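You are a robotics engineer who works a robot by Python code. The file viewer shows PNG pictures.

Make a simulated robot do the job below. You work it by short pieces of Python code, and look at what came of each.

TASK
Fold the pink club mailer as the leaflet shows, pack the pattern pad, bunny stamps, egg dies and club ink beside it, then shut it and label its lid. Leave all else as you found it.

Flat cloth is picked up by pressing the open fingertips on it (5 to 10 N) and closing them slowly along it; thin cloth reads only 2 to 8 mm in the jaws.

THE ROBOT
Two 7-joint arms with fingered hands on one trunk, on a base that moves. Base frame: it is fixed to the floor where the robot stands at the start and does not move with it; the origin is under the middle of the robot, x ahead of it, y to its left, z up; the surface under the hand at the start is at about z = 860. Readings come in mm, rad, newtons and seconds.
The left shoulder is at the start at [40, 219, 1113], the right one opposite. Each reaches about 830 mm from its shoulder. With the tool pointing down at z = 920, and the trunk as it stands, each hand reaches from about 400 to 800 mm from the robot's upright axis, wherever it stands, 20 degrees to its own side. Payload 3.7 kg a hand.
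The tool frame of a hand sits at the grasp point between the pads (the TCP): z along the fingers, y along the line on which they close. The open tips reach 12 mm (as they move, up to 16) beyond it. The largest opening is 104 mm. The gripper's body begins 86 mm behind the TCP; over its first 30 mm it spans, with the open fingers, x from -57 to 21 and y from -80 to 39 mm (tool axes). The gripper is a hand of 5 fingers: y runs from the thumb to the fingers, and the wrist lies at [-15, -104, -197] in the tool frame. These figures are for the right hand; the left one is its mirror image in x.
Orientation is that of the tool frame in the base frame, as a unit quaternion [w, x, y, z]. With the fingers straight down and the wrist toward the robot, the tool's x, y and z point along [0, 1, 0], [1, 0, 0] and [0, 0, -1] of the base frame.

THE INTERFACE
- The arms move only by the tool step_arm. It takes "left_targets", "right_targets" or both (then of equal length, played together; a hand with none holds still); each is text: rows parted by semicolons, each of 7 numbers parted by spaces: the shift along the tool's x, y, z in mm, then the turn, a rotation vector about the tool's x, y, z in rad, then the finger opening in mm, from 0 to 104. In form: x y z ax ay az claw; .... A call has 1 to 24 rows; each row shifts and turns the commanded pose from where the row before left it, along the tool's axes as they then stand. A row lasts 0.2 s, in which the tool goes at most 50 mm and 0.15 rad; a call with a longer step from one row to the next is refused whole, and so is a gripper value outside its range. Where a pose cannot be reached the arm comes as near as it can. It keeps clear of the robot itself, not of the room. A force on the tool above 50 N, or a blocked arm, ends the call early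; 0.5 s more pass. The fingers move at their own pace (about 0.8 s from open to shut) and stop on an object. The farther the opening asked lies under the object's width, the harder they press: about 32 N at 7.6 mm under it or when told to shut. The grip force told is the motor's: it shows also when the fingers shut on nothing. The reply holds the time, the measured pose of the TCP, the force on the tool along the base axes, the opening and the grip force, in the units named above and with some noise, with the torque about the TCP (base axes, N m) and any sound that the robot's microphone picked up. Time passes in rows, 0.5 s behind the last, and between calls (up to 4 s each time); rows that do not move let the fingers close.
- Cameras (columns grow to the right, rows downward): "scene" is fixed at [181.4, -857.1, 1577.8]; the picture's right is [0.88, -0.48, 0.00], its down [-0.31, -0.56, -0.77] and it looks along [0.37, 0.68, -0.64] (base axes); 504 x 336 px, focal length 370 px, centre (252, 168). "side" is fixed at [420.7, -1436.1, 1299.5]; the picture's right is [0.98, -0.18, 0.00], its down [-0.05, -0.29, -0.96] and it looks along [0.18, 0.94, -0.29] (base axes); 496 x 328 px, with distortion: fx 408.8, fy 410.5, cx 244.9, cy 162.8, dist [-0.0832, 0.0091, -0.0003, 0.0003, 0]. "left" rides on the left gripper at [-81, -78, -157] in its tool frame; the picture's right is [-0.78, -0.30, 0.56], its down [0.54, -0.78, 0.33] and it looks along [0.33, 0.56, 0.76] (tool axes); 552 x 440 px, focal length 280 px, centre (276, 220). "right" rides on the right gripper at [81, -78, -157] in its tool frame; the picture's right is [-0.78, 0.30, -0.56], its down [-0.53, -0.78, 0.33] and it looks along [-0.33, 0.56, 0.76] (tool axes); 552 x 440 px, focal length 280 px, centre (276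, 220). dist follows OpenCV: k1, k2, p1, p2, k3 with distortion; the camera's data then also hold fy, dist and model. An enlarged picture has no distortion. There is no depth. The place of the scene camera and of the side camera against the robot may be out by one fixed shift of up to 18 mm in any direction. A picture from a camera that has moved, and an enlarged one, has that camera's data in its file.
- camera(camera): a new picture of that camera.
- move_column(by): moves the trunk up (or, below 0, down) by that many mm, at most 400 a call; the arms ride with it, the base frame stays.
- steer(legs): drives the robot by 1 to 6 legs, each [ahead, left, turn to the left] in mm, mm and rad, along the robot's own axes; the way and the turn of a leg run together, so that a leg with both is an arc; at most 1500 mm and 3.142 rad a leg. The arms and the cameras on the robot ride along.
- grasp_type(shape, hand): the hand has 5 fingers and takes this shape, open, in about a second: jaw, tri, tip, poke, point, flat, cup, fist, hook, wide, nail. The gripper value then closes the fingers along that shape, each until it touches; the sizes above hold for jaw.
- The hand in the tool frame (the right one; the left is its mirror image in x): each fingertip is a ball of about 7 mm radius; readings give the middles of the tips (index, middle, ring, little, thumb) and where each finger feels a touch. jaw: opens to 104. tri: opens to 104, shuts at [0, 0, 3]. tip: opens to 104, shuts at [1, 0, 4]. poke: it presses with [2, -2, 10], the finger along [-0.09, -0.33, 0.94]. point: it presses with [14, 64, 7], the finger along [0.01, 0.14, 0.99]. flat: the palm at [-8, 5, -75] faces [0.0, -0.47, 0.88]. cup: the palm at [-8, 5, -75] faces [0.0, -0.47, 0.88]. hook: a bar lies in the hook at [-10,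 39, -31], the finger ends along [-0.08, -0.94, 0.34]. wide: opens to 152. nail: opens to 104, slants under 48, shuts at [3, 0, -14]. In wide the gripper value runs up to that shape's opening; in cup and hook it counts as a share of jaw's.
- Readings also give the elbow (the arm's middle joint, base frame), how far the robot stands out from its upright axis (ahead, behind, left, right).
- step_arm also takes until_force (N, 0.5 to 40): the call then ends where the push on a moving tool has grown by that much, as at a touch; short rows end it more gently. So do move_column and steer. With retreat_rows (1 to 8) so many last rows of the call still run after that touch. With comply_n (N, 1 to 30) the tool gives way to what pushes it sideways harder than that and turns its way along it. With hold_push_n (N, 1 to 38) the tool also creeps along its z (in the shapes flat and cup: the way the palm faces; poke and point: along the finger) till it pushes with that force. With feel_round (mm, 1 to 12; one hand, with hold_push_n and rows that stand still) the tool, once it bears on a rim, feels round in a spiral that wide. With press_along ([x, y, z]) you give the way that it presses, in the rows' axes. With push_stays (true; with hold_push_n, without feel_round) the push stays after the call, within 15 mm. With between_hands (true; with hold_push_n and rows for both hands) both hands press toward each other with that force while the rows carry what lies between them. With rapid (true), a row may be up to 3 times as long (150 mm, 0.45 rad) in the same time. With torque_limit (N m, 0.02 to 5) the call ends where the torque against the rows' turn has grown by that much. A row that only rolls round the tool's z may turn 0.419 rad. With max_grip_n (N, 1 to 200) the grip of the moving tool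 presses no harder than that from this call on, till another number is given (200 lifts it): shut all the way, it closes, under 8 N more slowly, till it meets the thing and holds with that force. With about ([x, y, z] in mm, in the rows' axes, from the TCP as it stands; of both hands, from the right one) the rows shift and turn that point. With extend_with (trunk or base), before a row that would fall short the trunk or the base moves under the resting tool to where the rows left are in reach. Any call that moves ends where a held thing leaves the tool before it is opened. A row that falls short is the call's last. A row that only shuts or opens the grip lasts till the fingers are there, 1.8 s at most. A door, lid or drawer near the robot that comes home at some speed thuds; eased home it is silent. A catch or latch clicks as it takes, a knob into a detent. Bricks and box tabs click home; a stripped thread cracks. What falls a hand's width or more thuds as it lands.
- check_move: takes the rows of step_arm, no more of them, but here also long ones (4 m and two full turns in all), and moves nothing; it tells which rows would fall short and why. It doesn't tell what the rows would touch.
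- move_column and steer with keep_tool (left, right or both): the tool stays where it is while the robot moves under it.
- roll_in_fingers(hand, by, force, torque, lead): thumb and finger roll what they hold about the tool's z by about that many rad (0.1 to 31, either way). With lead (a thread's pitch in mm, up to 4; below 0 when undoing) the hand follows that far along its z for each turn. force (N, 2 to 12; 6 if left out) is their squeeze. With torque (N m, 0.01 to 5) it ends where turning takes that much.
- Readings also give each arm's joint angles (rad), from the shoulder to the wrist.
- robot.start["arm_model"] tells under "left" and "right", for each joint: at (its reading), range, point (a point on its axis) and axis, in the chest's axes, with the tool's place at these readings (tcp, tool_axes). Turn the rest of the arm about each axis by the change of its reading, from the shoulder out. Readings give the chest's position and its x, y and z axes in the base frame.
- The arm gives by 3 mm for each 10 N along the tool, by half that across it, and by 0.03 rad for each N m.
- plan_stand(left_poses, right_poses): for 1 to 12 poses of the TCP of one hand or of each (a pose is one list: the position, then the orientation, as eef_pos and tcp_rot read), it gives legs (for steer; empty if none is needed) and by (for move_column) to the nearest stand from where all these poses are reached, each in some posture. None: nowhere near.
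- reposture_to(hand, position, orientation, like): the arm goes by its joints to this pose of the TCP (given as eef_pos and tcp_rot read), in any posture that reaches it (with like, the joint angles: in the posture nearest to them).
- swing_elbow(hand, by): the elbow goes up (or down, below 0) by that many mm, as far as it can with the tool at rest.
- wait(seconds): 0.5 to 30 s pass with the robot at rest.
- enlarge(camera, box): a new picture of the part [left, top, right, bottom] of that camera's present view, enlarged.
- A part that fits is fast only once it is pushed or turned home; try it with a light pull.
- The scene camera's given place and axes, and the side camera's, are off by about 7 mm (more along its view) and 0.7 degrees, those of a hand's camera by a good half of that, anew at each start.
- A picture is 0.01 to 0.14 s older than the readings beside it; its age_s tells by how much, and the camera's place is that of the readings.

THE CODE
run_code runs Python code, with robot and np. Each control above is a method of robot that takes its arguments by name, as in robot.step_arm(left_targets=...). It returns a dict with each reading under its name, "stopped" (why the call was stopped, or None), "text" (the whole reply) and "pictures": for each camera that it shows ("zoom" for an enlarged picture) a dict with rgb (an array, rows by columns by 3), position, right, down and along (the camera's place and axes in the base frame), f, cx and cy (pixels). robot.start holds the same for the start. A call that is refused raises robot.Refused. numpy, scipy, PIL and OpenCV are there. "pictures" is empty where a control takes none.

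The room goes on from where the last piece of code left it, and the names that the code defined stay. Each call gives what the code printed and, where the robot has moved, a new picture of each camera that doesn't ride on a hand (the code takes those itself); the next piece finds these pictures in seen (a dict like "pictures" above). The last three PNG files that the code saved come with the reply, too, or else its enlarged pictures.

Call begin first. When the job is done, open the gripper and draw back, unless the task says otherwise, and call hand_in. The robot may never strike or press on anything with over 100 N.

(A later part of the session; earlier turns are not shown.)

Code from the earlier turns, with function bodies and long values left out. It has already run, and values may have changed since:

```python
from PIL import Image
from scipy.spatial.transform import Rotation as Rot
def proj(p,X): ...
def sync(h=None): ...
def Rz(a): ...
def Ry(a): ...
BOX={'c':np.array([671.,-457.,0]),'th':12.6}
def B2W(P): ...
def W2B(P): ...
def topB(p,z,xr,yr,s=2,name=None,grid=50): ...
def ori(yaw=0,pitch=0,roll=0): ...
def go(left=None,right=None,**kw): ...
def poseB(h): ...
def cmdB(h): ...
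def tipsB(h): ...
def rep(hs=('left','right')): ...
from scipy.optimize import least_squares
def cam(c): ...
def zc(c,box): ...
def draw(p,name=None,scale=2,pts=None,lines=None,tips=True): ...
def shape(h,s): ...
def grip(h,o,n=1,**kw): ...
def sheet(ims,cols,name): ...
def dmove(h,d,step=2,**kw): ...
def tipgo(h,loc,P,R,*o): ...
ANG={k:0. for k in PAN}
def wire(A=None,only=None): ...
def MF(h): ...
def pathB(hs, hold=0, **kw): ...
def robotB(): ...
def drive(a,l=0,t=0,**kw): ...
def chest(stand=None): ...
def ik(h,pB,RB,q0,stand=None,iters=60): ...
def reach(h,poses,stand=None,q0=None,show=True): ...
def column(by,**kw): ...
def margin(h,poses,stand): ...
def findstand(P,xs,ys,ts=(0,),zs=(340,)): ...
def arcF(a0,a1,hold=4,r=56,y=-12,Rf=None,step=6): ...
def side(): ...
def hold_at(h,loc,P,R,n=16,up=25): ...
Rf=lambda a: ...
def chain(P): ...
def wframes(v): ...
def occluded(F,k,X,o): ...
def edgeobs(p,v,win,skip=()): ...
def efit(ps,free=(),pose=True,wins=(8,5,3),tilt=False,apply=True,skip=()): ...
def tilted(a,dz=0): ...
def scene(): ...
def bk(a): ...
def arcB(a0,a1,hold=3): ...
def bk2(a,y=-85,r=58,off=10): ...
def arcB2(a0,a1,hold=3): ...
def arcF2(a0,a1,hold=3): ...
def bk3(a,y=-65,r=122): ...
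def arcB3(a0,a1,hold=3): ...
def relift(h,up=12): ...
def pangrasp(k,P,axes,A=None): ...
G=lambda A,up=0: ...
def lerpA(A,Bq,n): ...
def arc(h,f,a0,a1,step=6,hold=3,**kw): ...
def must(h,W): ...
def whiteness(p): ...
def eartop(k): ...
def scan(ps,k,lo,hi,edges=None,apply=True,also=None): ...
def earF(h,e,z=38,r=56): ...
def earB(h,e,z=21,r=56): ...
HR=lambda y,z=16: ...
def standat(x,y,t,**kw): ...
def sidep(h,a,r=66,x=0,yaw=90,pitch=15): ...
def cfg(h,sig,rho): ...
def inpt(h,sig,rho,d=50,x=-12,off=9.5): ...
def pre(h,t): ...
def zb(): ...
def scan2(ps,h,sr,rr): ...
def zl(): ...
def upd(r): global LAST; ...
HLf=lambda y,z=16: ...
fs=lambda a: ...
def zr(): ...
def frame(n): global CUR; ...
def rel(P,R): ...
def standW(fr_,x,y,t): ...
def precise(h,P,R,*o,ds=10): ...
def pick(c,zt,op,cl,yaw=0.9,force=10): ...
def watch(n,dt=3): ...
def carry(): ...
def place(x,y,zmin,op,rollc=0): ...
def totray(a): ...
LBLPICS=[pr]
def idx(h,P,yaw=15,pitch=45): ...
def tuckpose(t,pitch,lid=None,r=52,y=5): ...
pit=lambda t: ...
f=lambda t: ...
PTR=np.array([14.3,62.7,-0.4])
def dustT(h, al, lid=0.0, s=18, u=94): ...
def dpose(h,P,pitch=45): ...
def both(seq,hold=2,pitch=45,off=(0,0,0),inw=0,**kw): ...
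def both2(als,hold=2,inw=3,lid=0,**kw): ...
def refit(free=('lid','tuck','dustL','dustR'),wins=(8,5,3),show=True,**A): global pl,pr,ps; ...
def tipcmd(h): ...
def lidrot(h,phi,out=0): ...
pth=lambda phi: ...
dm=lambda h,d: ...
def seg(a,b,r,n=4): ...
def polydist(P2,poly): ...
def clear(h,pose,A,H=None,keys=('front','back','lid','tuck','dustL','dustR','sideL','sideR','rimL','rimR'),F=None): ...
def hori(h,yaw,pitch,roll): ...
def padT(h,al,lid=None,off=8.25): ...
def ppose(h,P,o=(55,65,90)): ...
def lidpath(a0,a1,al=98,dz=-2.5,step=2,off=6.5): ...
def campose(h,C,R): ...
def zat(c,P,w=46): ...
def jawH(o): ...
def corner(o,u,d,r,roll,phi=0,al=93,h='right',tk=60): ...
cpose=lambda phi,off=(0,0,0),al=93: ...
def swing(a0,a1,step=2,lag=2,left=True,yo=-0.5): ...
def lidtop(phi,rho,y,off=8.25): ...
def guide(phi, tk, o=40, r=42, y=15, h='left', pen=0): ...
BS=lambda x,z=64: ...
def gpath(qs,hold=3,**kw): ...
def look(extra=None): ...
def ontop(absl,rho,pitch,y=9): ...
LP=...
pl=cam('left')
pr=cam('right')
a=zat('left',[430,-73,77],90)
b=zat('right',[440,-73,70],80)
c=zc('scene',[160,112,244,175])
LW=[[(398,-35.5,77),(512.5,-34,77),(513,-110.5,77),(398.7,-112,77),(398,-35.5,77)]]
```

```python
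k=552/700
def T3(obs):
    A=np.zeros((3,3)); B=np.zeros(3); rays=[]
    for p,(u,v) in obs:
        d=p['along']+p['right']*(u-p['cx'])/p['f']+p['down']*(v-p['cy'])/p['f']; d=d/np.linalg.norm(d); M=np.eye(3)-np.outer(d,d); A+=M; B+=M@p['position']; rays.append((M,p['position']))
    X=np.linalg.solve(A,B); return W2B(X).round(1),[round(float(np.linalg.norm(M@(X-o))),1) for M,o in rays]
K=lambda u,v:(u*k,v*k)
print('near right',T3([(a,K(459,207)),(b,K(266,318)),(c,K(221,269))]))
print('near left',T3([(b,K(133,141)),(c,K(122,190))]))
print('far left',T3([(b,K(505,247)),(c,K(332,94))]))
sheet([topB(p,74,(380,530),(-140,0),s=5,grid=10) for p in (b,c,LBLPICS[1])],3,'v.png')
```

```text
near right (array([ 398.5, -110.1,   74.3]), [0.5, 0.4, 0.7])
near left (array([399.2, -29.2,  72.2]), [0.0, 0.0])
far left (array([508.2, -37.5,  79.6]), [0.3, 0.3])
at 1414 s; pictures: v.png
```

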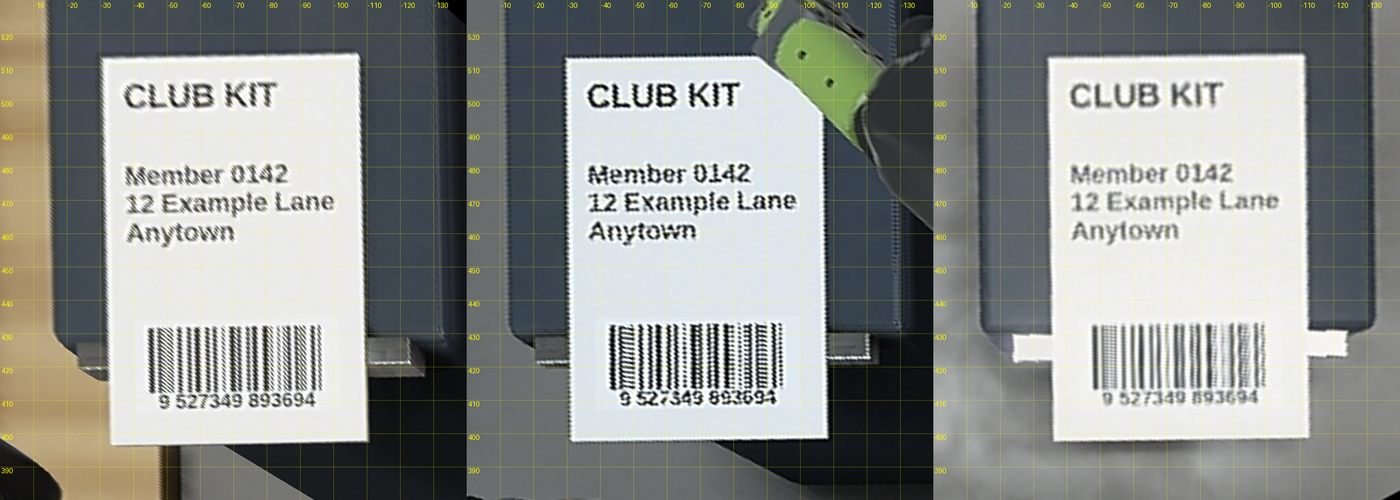

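```python
RP=ori(0.7,85,0)
print(clear('left',(np.array([407,-71.5,75.5]),RP),ANG,H=jawH(26),keys=())) 
go(left=([378,-71.5,75.5],RP,26),ds=8,hold=2); e=poseB('left')[0]-[378,-71.5,75.5]; print(e); sync('left')
r=go(left=([405.5,-71.5,75.5],RP,26),ds=3,hold=2,until_force=2); rep('left'); print(tipsB('left').round(1))
b=zat('right',[420,-73,75],70); a=zat('left',[410,-73,75],70)
sheet([draw(p) for p in (a,b)],2,'v.png')
```

```text
{'table': (-48.9, 0)}
[ 0.2  1.2 -0.1]
left tcp [405.4 -71.   75.4] err [-0.1  0.5 -0.1] ang 0.3 F [-0.   0.4  0. ] w 27.7 g 0.1
  >> left_mean force: [-0.39, -0.03, -0.03] | right_mean force: [0.39, 0.24, -0.16]
[[412.4 -79.8  94.8]
 [411.9 -61.4  94.8]
 [349.6 -46.9  74. ]
 [344.  -34.7  72.3]
 [406.8 -70.5  54.5]]
at 1419 s; pictures: scene, side, v.png
```

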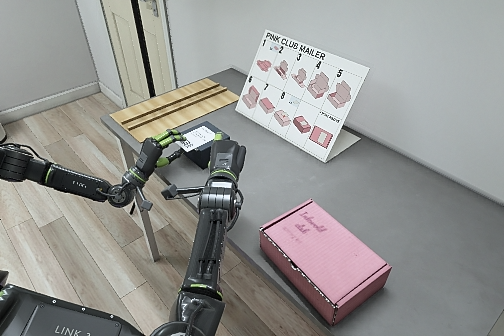

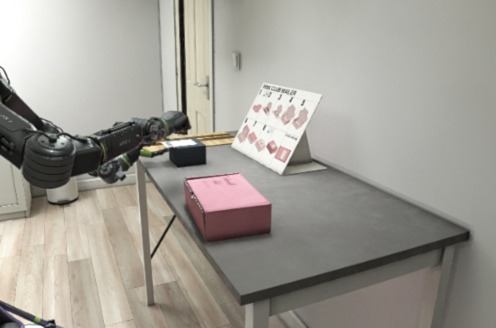

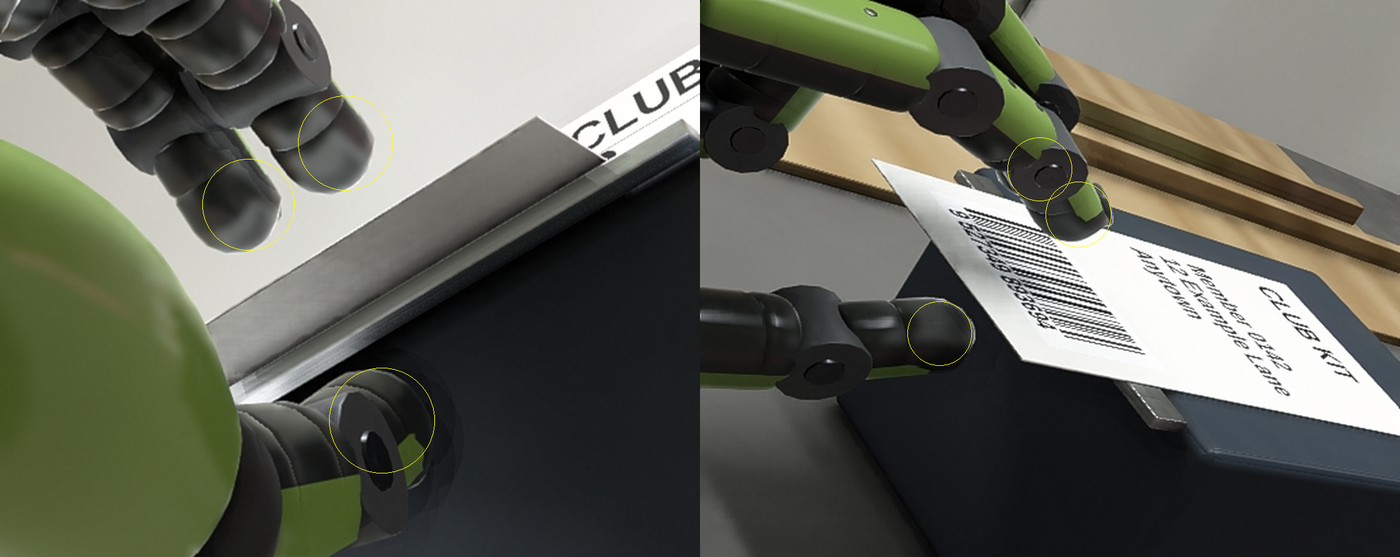

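```python
dmove('left',[1,0,0],step=1,hold=1)
grip('left',0,4,max_grip_n=8); rep('left')
for d in ([-1,0,1],[-1,0,1],[-2,0,1],[-2,0,1]):
    r=dmove('left',d,step=1.5,hold=2); print(poseB('left')[0].round(1),MF('left').round(1),LAST.get('left_touch'))
    if np.linalg.norm(MF('left'))>5: break
b=zat('right',[440,-73,75],90); c=zc('scene',[160,112,244,175])
sheet([draw(p,lines=LW) for p in (c,b)],2,'v.png')
```

```text
left tcp [406.4 -71.4  75. ] err [-0.1  0.1 -0.5] ang 0.3 F [ 0.5 -0.4  1.9] w 0.0 g 7.5
  >> left_mean force: [0.31, 0.18, 1.05] | left_touch: [[-7.5, 1.8, 3.5], [8.8, 0.7, 3.5], -, -, [0.0, 0.2, 2.4]] | right_mean force: [-0.24, -0.02, 0.03]
[406.1 -71.4  75.4] [ 2.4 -0.5  0.8] [[-7.7, 1.8, 3.9], [8.6, 1.3, 4.0], None, None, [-0.4, 0.4, 2.6]]
[404.4 -69.   77.8] [ 0.4 -0.2 -0.1] [[-7.8, -1.0, 3.5], [9.3, 0.7, 3.1], None, None, [-0.1, 0.1, 3.0]]
[403.4 -72.1  77. ] [-0.1 -0.3 -0.3] [[-7.6, -0.1, 3.9], [9.5, -0.1, 4.1], None, None, [-0.3, 0.0, 1.5]]
[400.  -70.8  78.8] [ 0.3  0.2 -0.6] [[-8.0, 0.0, 3.9], [9.4, -0.9, 3.8], None, None, [0.1, 0.6, 2.0]]
at 1425 s; pictures: scene, side, v.png
```

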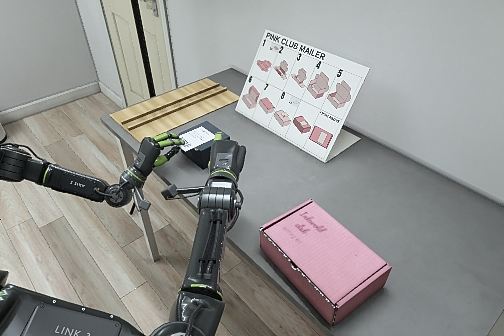

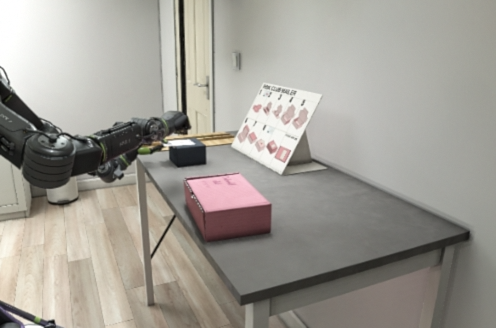

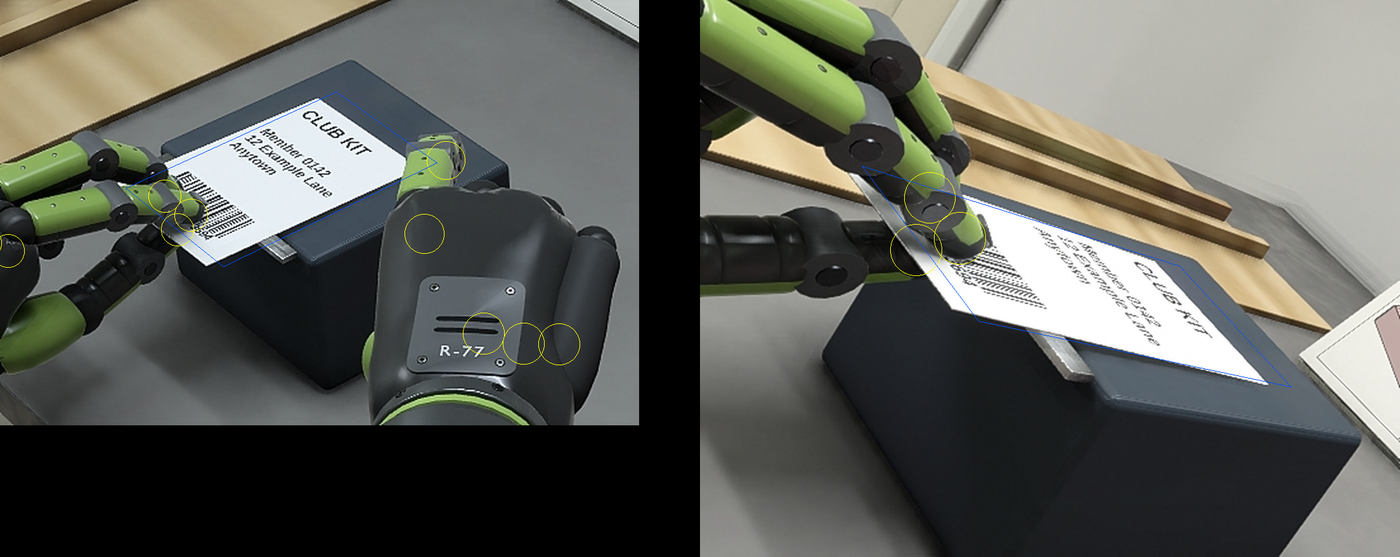

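```python
dmove('left',[-4,0,20],step=3); dmove('left',[-16,0,45],step=5,hold=3); rep('left')
go(right=([400,-300,135],ori(45,50,0)),ds=15,hold=2)
p,R=poseB('left')
b=zat('right',p+[55,0,-10],130); c=zc('scene',[150,92,250,167]); a=cam('left')
sheet([draw(p_) for p_ in (c,b,a)],2,'v.png')
```

```text
left tcp [380.  -70.9 143.7] err [-0.5  0.6 -0.8] ang 0.4 F [ 0.4  0.6 -0.2] w 0.3 g 7.9
  >> left_mean force: [0.3, 0.1, 0.2] | left_touch: [[-7.6, -0.1, 3.5], [8.5, 0.5, 3.0], -, -, [-0.1, 0.2, 3.7]] | right_mean force: [0.16, 0.01, 0.33]
at 1431 s; pictures: scene, side, v.png
```

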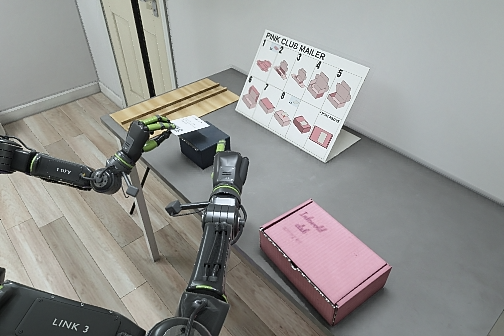

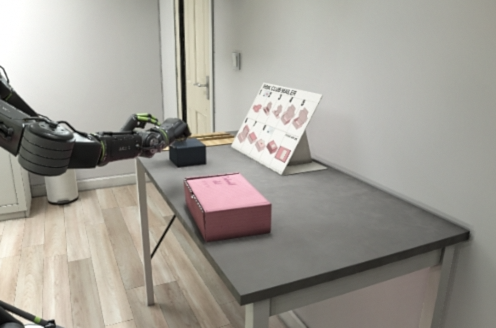

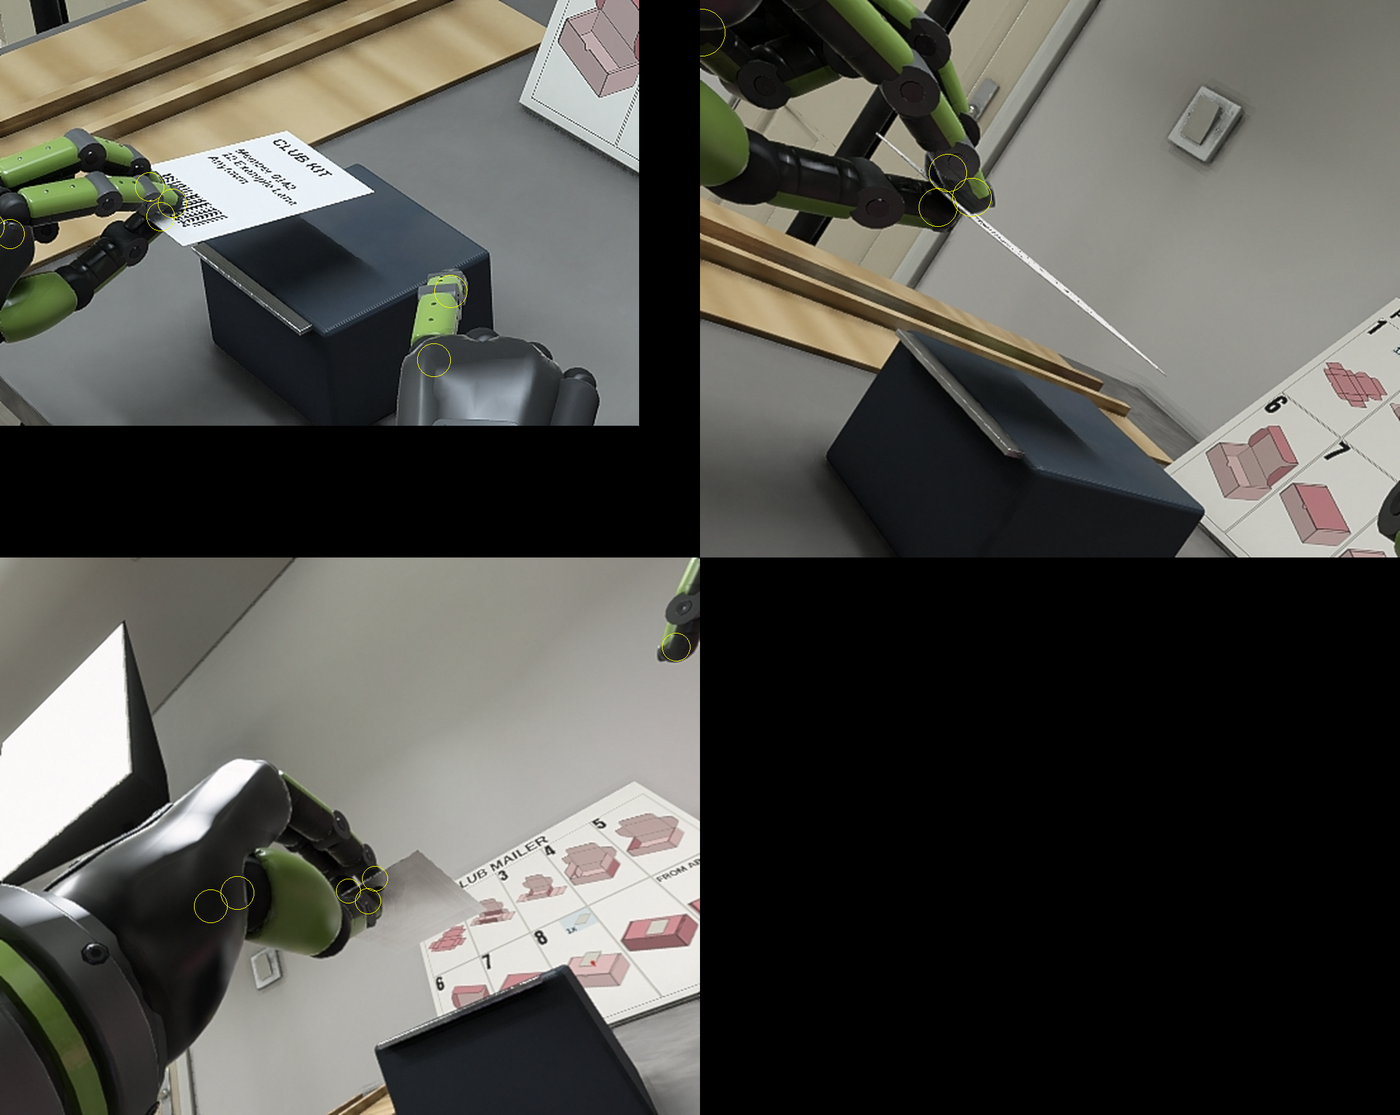

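```python
LL,LWD=114.5,76.2
COR={'nl':(-LL/2,LWD/2,0),'nr':(-LL/2,-LWD/2,0),'fl':(LL/2,LWD/2,0),'fr':(LL/2,-LWD/2,0)}
def fitlabel(obs,x0):
    def f(x):
        R=Rot.from_euler('ZYX',x[3:],degrees=True).as_matrix()
        return np.concatenate([(proj(p,B2W(R@np.array(COR[k_])+x[:3]))-np.array(uv))*np.linalg.norm(B2W(x[:3])-p['position'])/p['f'] for p,k_,uv in obs])
    s=least_squares(f,x0); print('label',s.x.round(1),'res',s.fun.round(1)); return s.x[:3],Rot.from_euler('ZYX',s.x[3:],degrees=True).as_matrix()
cL,RLb=fitlabel([(c,'fl',K(287,131)),(c,'fr',K(374,191)),(c,'nr',K(184,246)),(b,'fr',K(466,376)),(b,'nl',K(177,132)),(a,'nr',K(418,294)),(a,'fr',K(490,353))],[428,-71,133,0,12,0])
p,R=poseB('left'); LABT=(R.T@(cL-p),R.T@RLb); print(LABT[0].round(1),LABT[1].round(3))
go(left=([370,-71,195],RP),right=rel([500,-230,220],ori(30,30,0)),ds=8)
frame('box'); print(robotB())
frame('table'); drive(-15,-330); frame('box'); standat(-590,-40,0); rep(); print(LAST.get('left_touch'))
```

```text
label [427.  -71.2 135.3   1.5   9.7   1.9] res [ 0.8  0.1  1.   1.4  0.5  1.6 -0.3  0.8  0.4  0.4 -0.9 -0.9 -3.7 -0.6]
[-1.1 -4.  47.5] [[ 0.   1.  -0. ]
 [-0.1  0.   1. ]
 [ 1.  -0.   0.1]]
[-669.4  308.7    5.4]
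robot [-220.3 -544.9   -0.1]
robot [-587.   -39.5   -0.4]
left tcp [-13.1 107.3 194.7] err [0. 0. 0.] ang 0.0 F [-0.   0.7 -0.3] w 0.2 g 8.0
right tcp [ -89.9 -269.6  219.9] err [0. 0. 0.] ang 0.0 F [0.9 0.2 0.9] w 96.0 g 0.1
  >> left_touch: [[-7.7, -0.4, 3.0], [8.9, -0.3, 1.8], -, -, [1.1, -0.1, 3.0]]
[[-7.7, -0.4, 3.0], [8.9, -0.3, 1.8], None, None, [1.1, -0.1, 3.0]]
at 1442 s; pictures: scene, side
```

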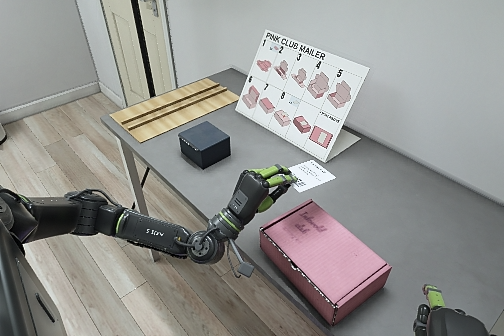

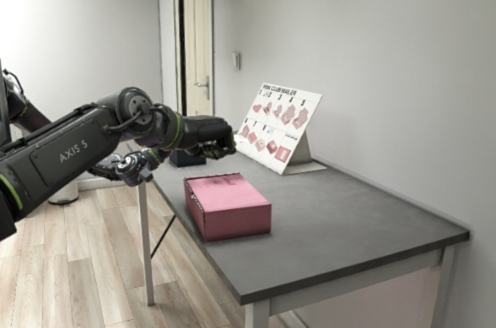

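```python
TX,TY=1.0,-19.7
def lblhand(far,tilt):
    # hand pose for the label held as measured, its far edge's middle at 'far', nose down by tilt
    RLb=Ry(tilt); cL=np.array(far,float)-RLb@[LL/2,0,0]; R=RLb@LABT[1].T; return (cL-R@LABT[0],R)
def lblnow():
    p,R=poseB('left'); return p+R@LABT[0],R@LABT[1]
def lblwire(cL,RLb): return [[RLb@np.array(COR[k_])+cL for k_ in ('nl','fl','fr','nr','nl')]]
h1=lblhand([TX+LL/2,TY,92],22); print(h1[0],h1[1].round(2),min(clear('left',h1,ANG,H=jawH(0),keys=('lid','front','rimL','rimR')).items(),key=lambda t:t[1][0] if t[0]!='table' else 999))
must('left',[h1])
go(left=(h1[0]+[0,0,55],h1[1]),right=([20,-215,190],ori(55,25,0)),ds=15); go(left=h1,ds=8,hold=3); rep()
refit(free=('front',),wins=(5,4,3),show=False)
c=zc('scene',[255,185,395,325]); b=zat('right',[10,-20,85],130)
tv=[topB(p,75,(-100,100),(-135,135),s=4,grid=10) for p in (c,pr)]
sheet([draw(p,lines=lblwire(*lblnow())+wire(only=['lid'])) for p in (c,b)]+tv,2,'v.png')
```

```text
[-38.9 -18.1 131.5] [[-0.   0.3  0.9]
 [ 1.   0.  -0. ]
 [-0.   0.9 -0.3]] ('front', (30.6, 26))
left tcp [-40.2 -17.7 131.3] err [-1.3  0.4 -0.2] ang 0.3 F [0.6 0.1 0.2] w 0.2 g 8.3
right tcp [  20.1 -214.4  191.9] err [0.1 0.6 1.9] ang 0.3 F [-0.3  0.   0.5] w 96.0 g 0.0
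  >> left_mean force: [0.03, -0.15, -0.05] | left_touch: [[-7.7, -0.6, 3.4], [8.8, 0.2, 2.8], -, -, [0.4, 0.4, 2.7]] | right_mean force: [0.09, -0.24, -0.14]
efit {'x': 556.7, 'y': -468.8, 'th': 7.7, 'front': 87.1} n 60 {'front': 30} med 0.60
at 1447 s; pictures: scene, side, v.png
```

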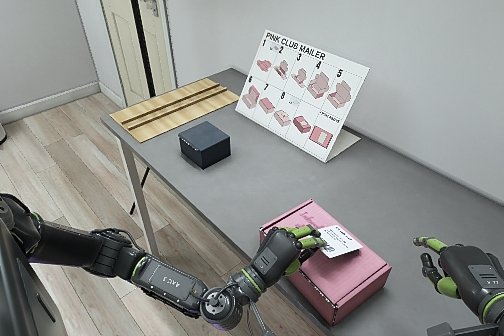

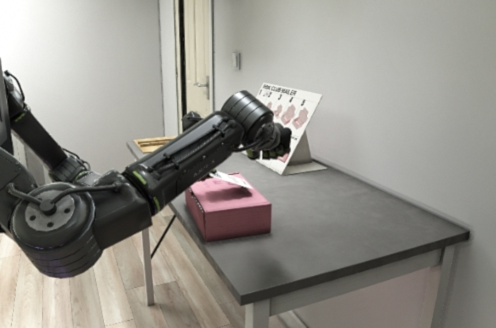

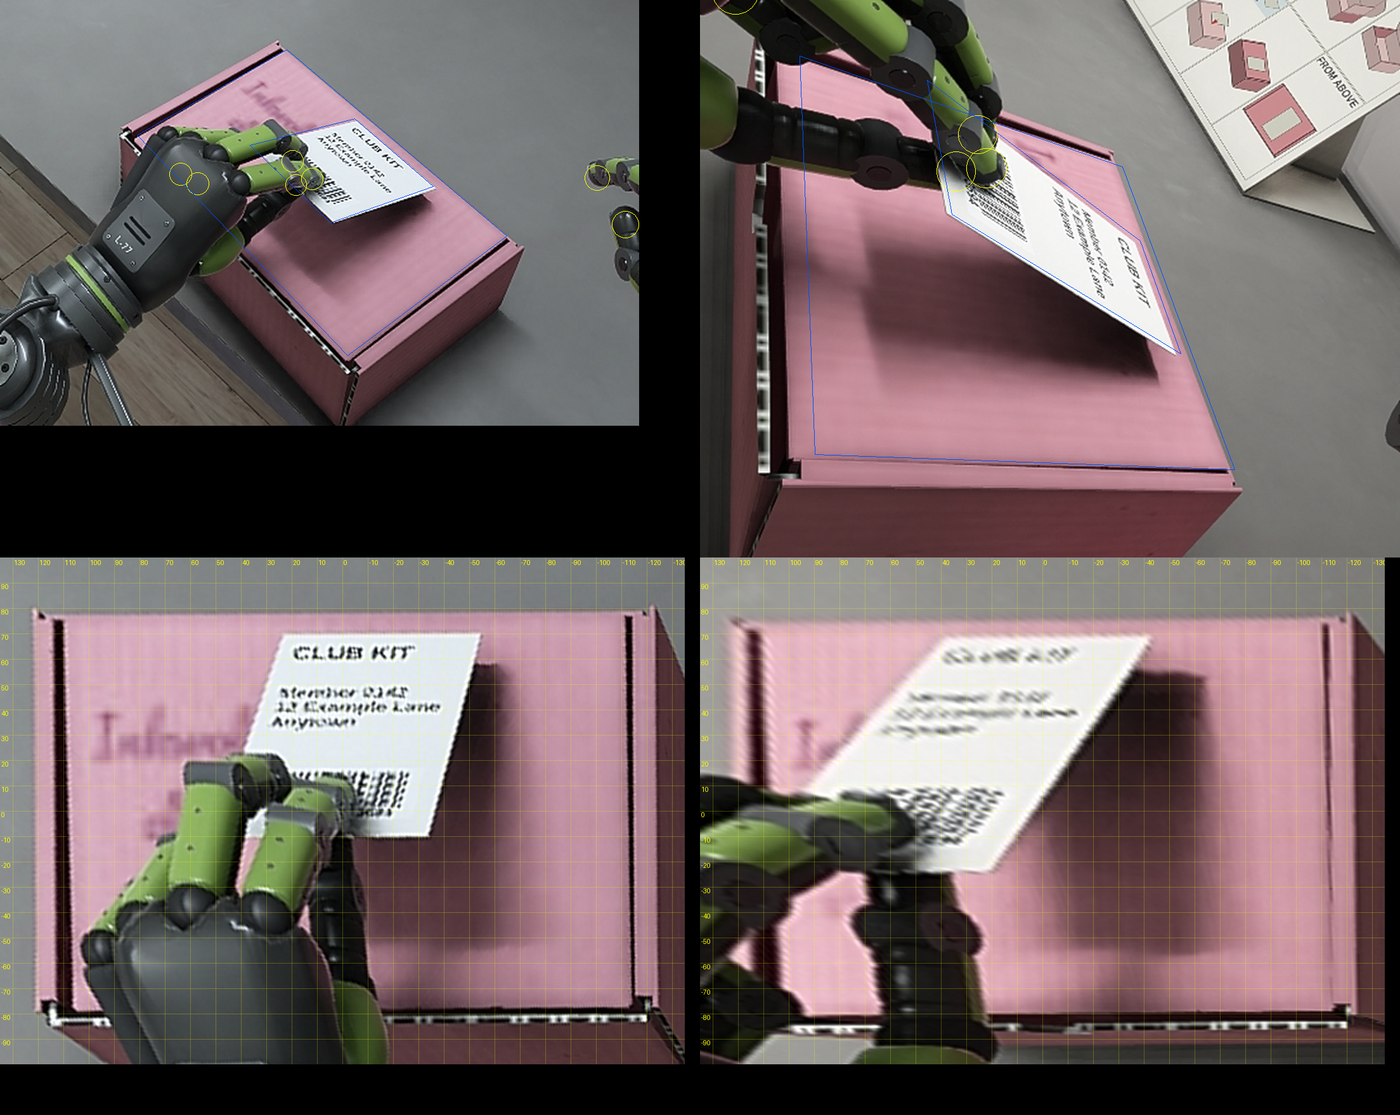

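```python
TX,TY=0.7,-19.2
sync('left'); grip('left',0,2,max_grip_n=3.5)
h2=lblhand([TX+LL/2,TY,80],22); go(left=h2,ds=3,hold=2); sync('left'); print(poseB('left')[0]-h2[0])
h3=lblhand([TX+LL/2,TY,75.5],22); go(left=h3,ds=1.5,hold=2); rep('left')
PIN=np.array([0,0,3.2]); far=np.array([TX+LL/2,TY,75.5]); P3=h3[0]+h3[1]@PIN; arm=P3-far; print(arm,np.linalg.norm(arm))
def lower(tau):
    R=Ry((22-tau)*0.75)@h3[1]; return (far+Ry(tau-22)@arm-R@PIN,R)
print([ (t,lower(t)[0].round(1),clear('left',lower(t),ANG,H=jawH(0),keys=('lid','front'))) for t in (16,12,10)])
pathB({'left':[lower(t) for t in np.arange(21,11.9,-1)]},hold=3); rep('left')
c=zc('scene',[255,185,395,325]); b=zat('right',[10,-20,85],130)
LT=[[(TX-LL/2,TY+LWD/2,74),(TX+LL/2,TY+LWD/2,75.5),(TX+LL/2,TY-LWD/2,75.5),(TX-LL/2,TY-LWD/2,74),(TX-LL/2,TY+LWD/2,74)]]
sheet([draw(p,lines=LT) for p in (c,b)],2,'v.png')
```

```text
[ 1.  -0.8  0.5]
left tcp [-39.9 -16.8 114.7] err [-0.7  0.8 -0.3] ang 0.5 F [0.3 0.6 0.2] w 0.2 g 4.0
  >> left_mean force: [0.31, -0.22, 0.14] | left_touch: [[-8.2, -0.4, 4.4], [9.0, -0.5, 3.0], -, -, [0.6, -1.5, 2.7]] | right_mean force: [0.44, -0.2, 0.48]
[-94.1   1.6  38.6] 101.72339158007736
[(16, array([-42.6, -17.6, 105.2]), {'lid': (11.2, 25), 'front': (8.3, 26), 'table': (44.5, 0)}), (12, array([-44.3, -17.6,  98.5]), {'lid': (6.0, 25), 'front': (5.0, 26), 'table': (49.4, 0)}), (10, array([-45. , -17.6,  95.1]), {'lid': (3.3, 25), 'front': (3.5, 26), 'table': (51.8, 0)})]
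left tcp [-46.1 -16.3  98.6] err [-1.7  1.3  0.1] ang 0.4 F [ 0.3  0.3 -0.1] w 0.2 g 3.4
  >> left_mean force: [-0.04, 0.2, 0.02] | left_touch: [[-8.0, 0.3, 5.6], [9.0, -0.2, 4.8], -, -, [0.3, -0.9, 1.1]] | right_mean force: [0.12, -0.11, -0.12]
at 1453 s; pictures: scene, side, v.png
```

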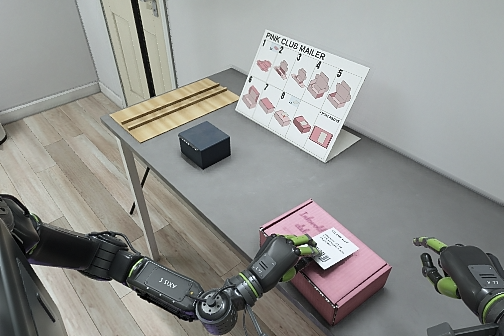

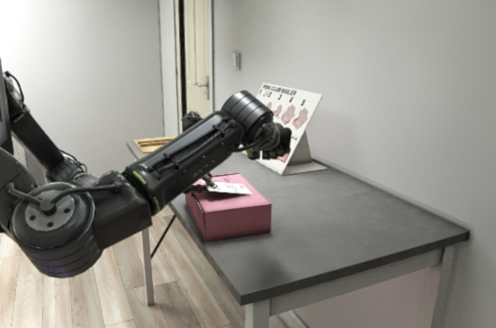

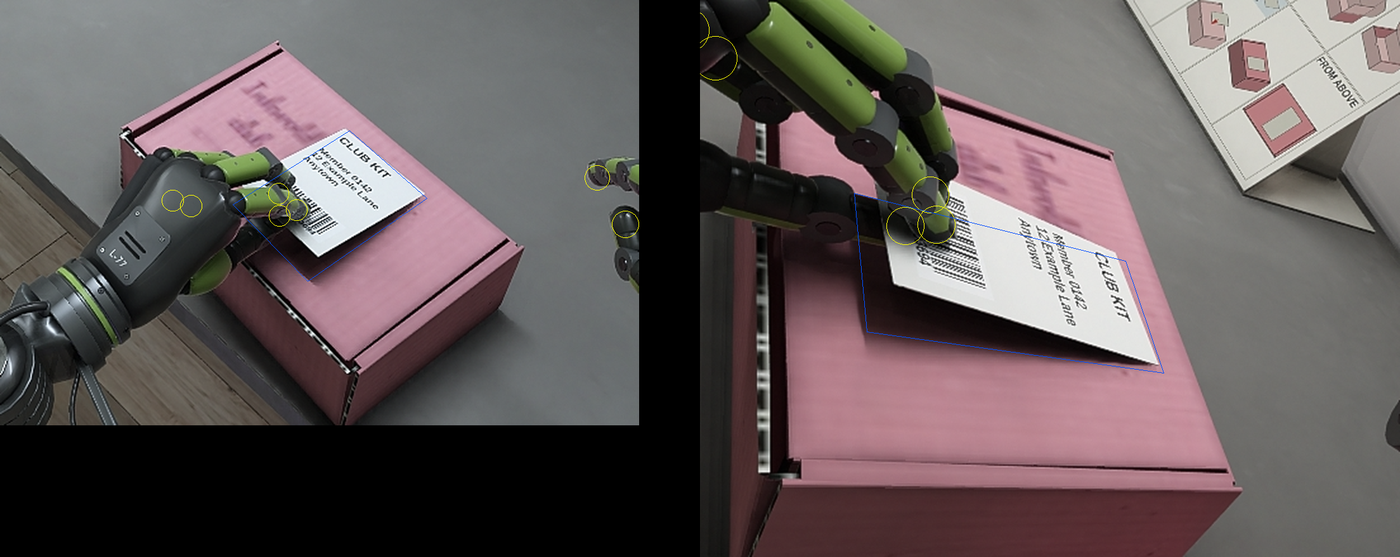

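```python
cL,RLb=fitlabel([(c,'fl',K(345,128)),(c,'fr',K(426,196)),(c,'nr',K(317,257)),(b,'fl',K(417,252)),(b,'fr',K(460,364)),(b,'nr',K(196,284))],[0,-19,87,0,12,0])
print(np.array(lblwire(cL,RLb))[0].round(1))
sheet([topB(p,75.5,(-100,100),(-135,135),s=5,grid=10) for p in (c,b)],2,'v.png')
```

```text
label [ -1.  -19.3  90.4   2.4  12.    0.6] res [-0.7  0.7 -1.3 -0.5  0.   1.2  1.1 -0.1  1.1  1.   0.2 -0.9]
[[-58.4  16.4 102.7]
 [ 53.5  21.1  79. ]
 [ 56.5 -55.1  78.1]
 [-55.4 -59.7 101.9]
 [-58.4  16.4 102.7]]
at 1453 s; pictures: v.png
```

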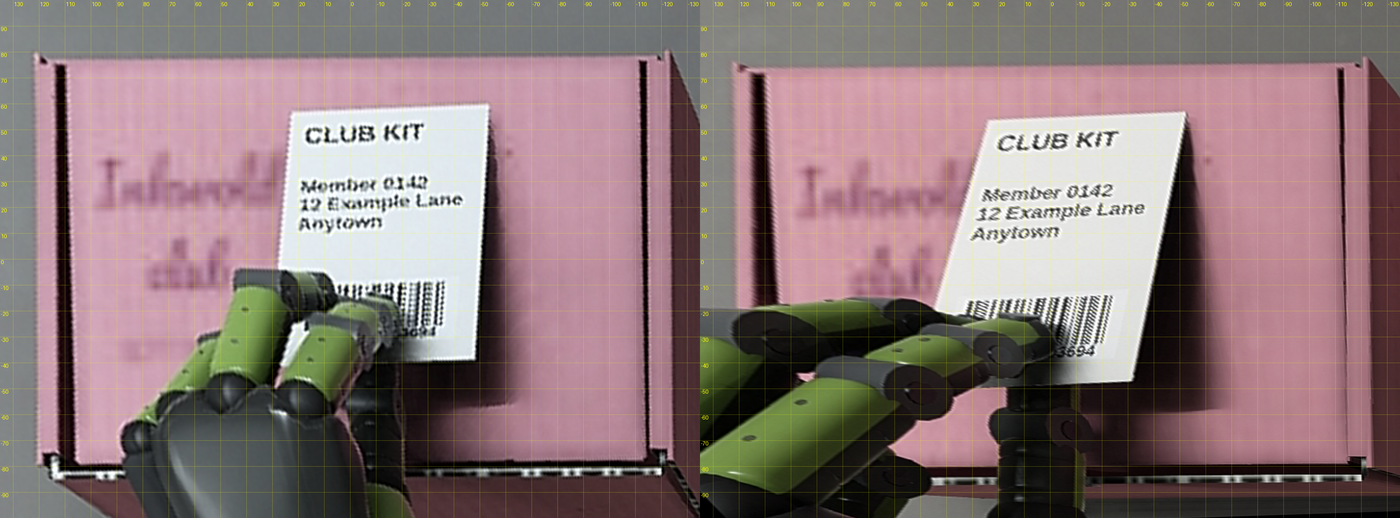

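```python
def lblmeas(show=True):
    # label corners from the white blob, in the scene zoom and the right camera
    global c,b
    c=zc('scene',[255,185,395,325]); b=zat('right',[10,-20,85],130)
    if show: sheet([topB(p,75.5,(-100,100),(-135,135),s=5,grid=10) for p in (c,b)]+[draw(p,lines=LT) for p in (c,b)],2,'v.png')
sync('left'); p,R=cmdB('left'); Pn=p+R@PIN
go(left=(p+[0,0,9],R),ds=2,hold=2); print(MF('left'))
R2=Rz(-2.3)@R; go(left=(Pn+[0.5,-0.3,9]-R2@PIN,R2),da=0.015,hold=2)
go(left=(Pn+[0.5,-0.3,-0.5]-R2@PIN,R2),ds=1.5,hold=3); rep('left'); lblmeas()
```

```text
[-0.4 -0.1 -0.1]
left tcp [-43.2 -18.1  98.7] err [ 2.4 -1.6  0.6] ang 0.3 F [0.3 0.5 0.1] w 0.2 g 3.3
  >> left_mean force: [-0.11, -0.08, 0.58] | left_touch: [[-7.7, 0.2, 6.1], [8.5, 0.1, 5.5], -, -, [0.2, -0.5, 1.3]] | right_mean force: [0.04, -0.03, 0.04]
at 1458 s; pictures: scene, side, v.png
```

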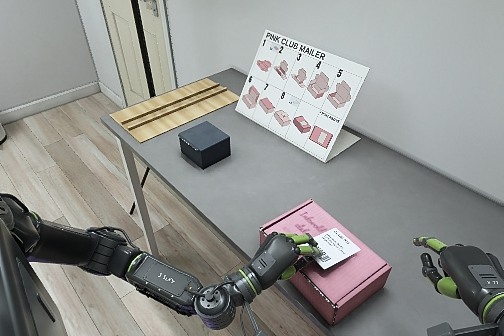

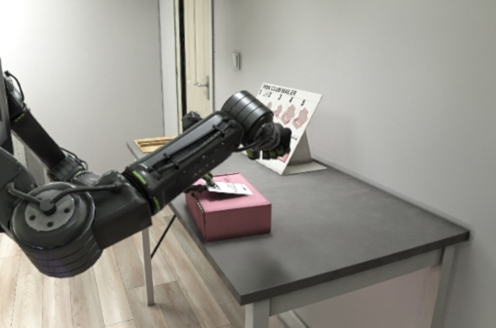

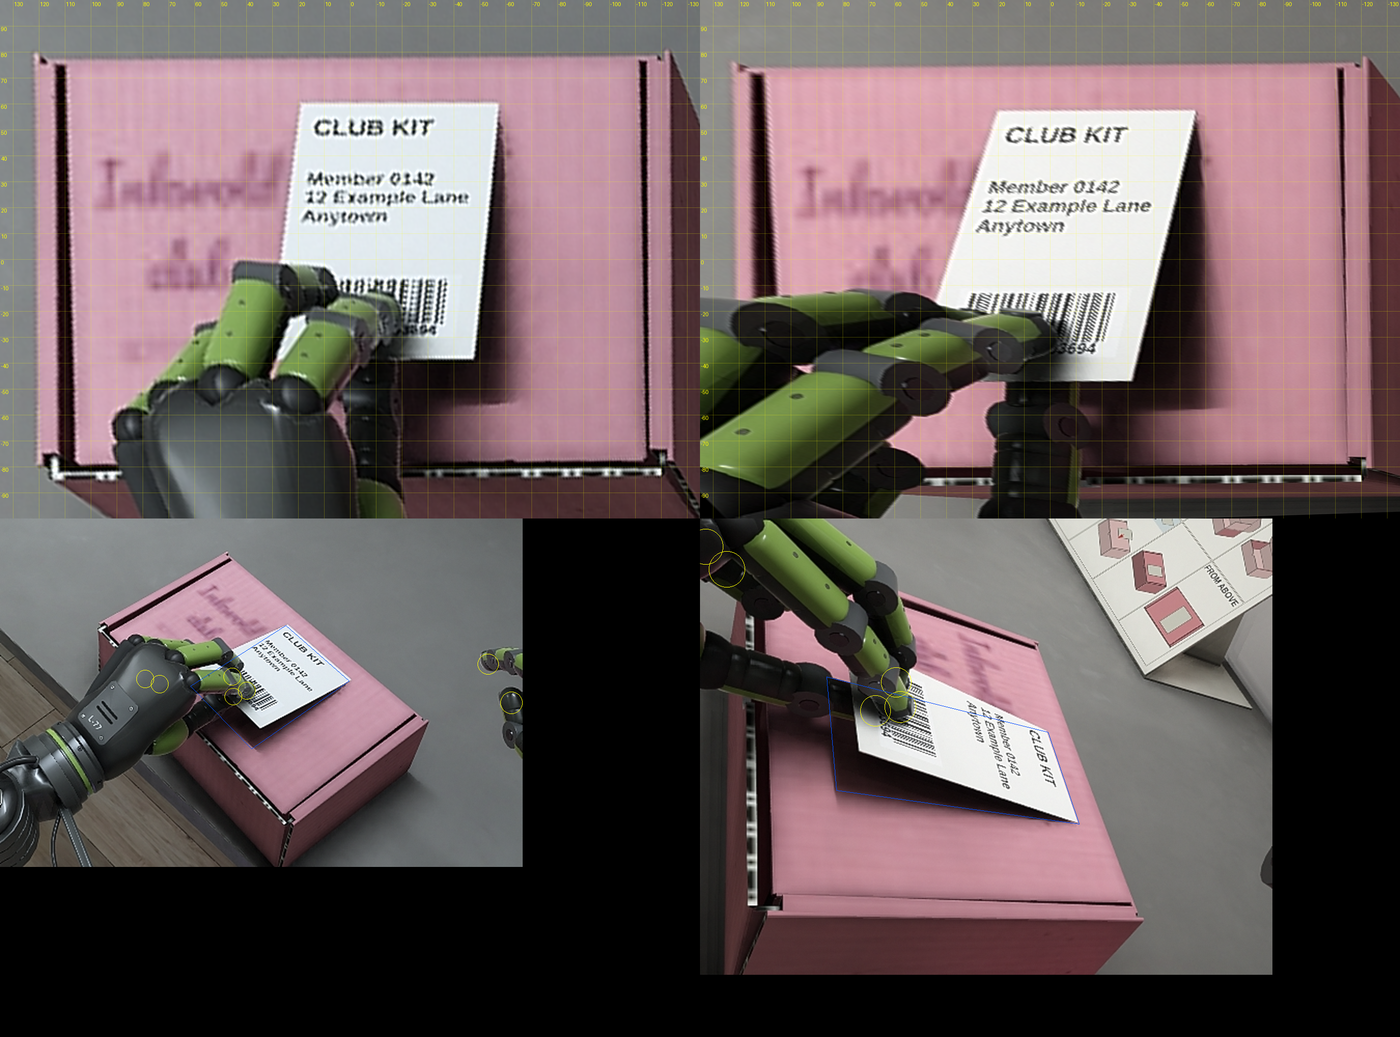

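```python
sync('left'); dmove('left',[-2.3,-0.7,0],step=1.2,hold=2)
RQ=ori(55,12,0); FP=lambda x,y,z: tipgo('right',PTR,[x,y,z],RQ)
must('right',[FP(52,-20,130),FP(52,-20,84)]); print(clear('right',FP(52,-20,84),ANG,keys=('lid','rimR')))
lblmeas(); Image.open('v.png').save('v0.png')
go(right=FP(56,-60,150),ds=20); go(right=FP(52,-19,100),ds=10,hold=2); sync('right'); print(tipsB('right')[0])
go(right=FP(51.5,-19,90),ds=2.5,hold=2)
for i in range(10):
    dmove('right',[0,0,-1],step=1,hold=2); t_=LAST.get('right_touch'); print(tipsB('right')[0].round(1),MF('right').round(1),t_)
    if t_ and any(t_) and MF('right')[2]>1.6: break
rep(); c=zc('scene',[255,185,395,325]); b=zat('right',[10,-20,85],130)
sheet([draw(p,lines=LT) for p in (c,b)],2,'v.png')
```

```text
{'lid': (15.7, 0), 'rimR': (31.0, 22), 'table': (91.2, 0)}
[ 52.  -19.8 100.4]
[ 50.4 -19.4  89. ] [0.2 0.1 0.2] None
[ 51.3 -18.8  89.3] [ 0.1  0.1 -0.1] None
[ 51.2 -18.7  89.3] [-0.1 -0.2 -0. ] None
[ 49.8 -18.9  87.3] [ 0.2 -0.4  0.5] None
[ 50.7 -19.6  85.9] [-0.4  0.  -0.1] None
[ 51.  -19.2  85.6] [ 0.  -0.  -0.3] None
[ 52.  -19.8  84.5] [ 0.4 -0.1 -0.5] None
[ 53.6 -20.4  83.1] [-0.3 -0.2  1. ] [[15.0, 61.2, 5.2], None, None, None, None]
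[ 53.3 -20.4  83.1] [-0.1 -0.6  0.8] [[15.7, 60.2, 5.3], None, None, None, None]
[ 53.6 -19.   83.2] [-0.  -0.6  1.2] [[14.6, 63.0, 5.1], None, None, None, None]
left tcp [-46.2 -17.1  98. ] err [-0.7  1.7 -0.7] ang 0.2 F [-0.4  0.4 -0.1] w 0.2 g 3.9
right tcp [ 28.3 -78.5  69.6] err [ 0.2 -1.1  3. ] ang 0.4 F [-0.4 -0.   2.4] w 0.0 g 0.1
  >> left_mean force: [0.1, 0.26, -0.25] | left_touch: [[-8.1, 0.4, 5.8], [8.8, 0.3, 5.2], -, -, [1.3, -0.9, 1.0]] | right_mean force: [0.07, -0.58, 1.18] | right_touch: [[14.6, 63.0, 5.1], -, -, -, -]
at 1472 s; pictures: scene, side, v0.png, v.png
```

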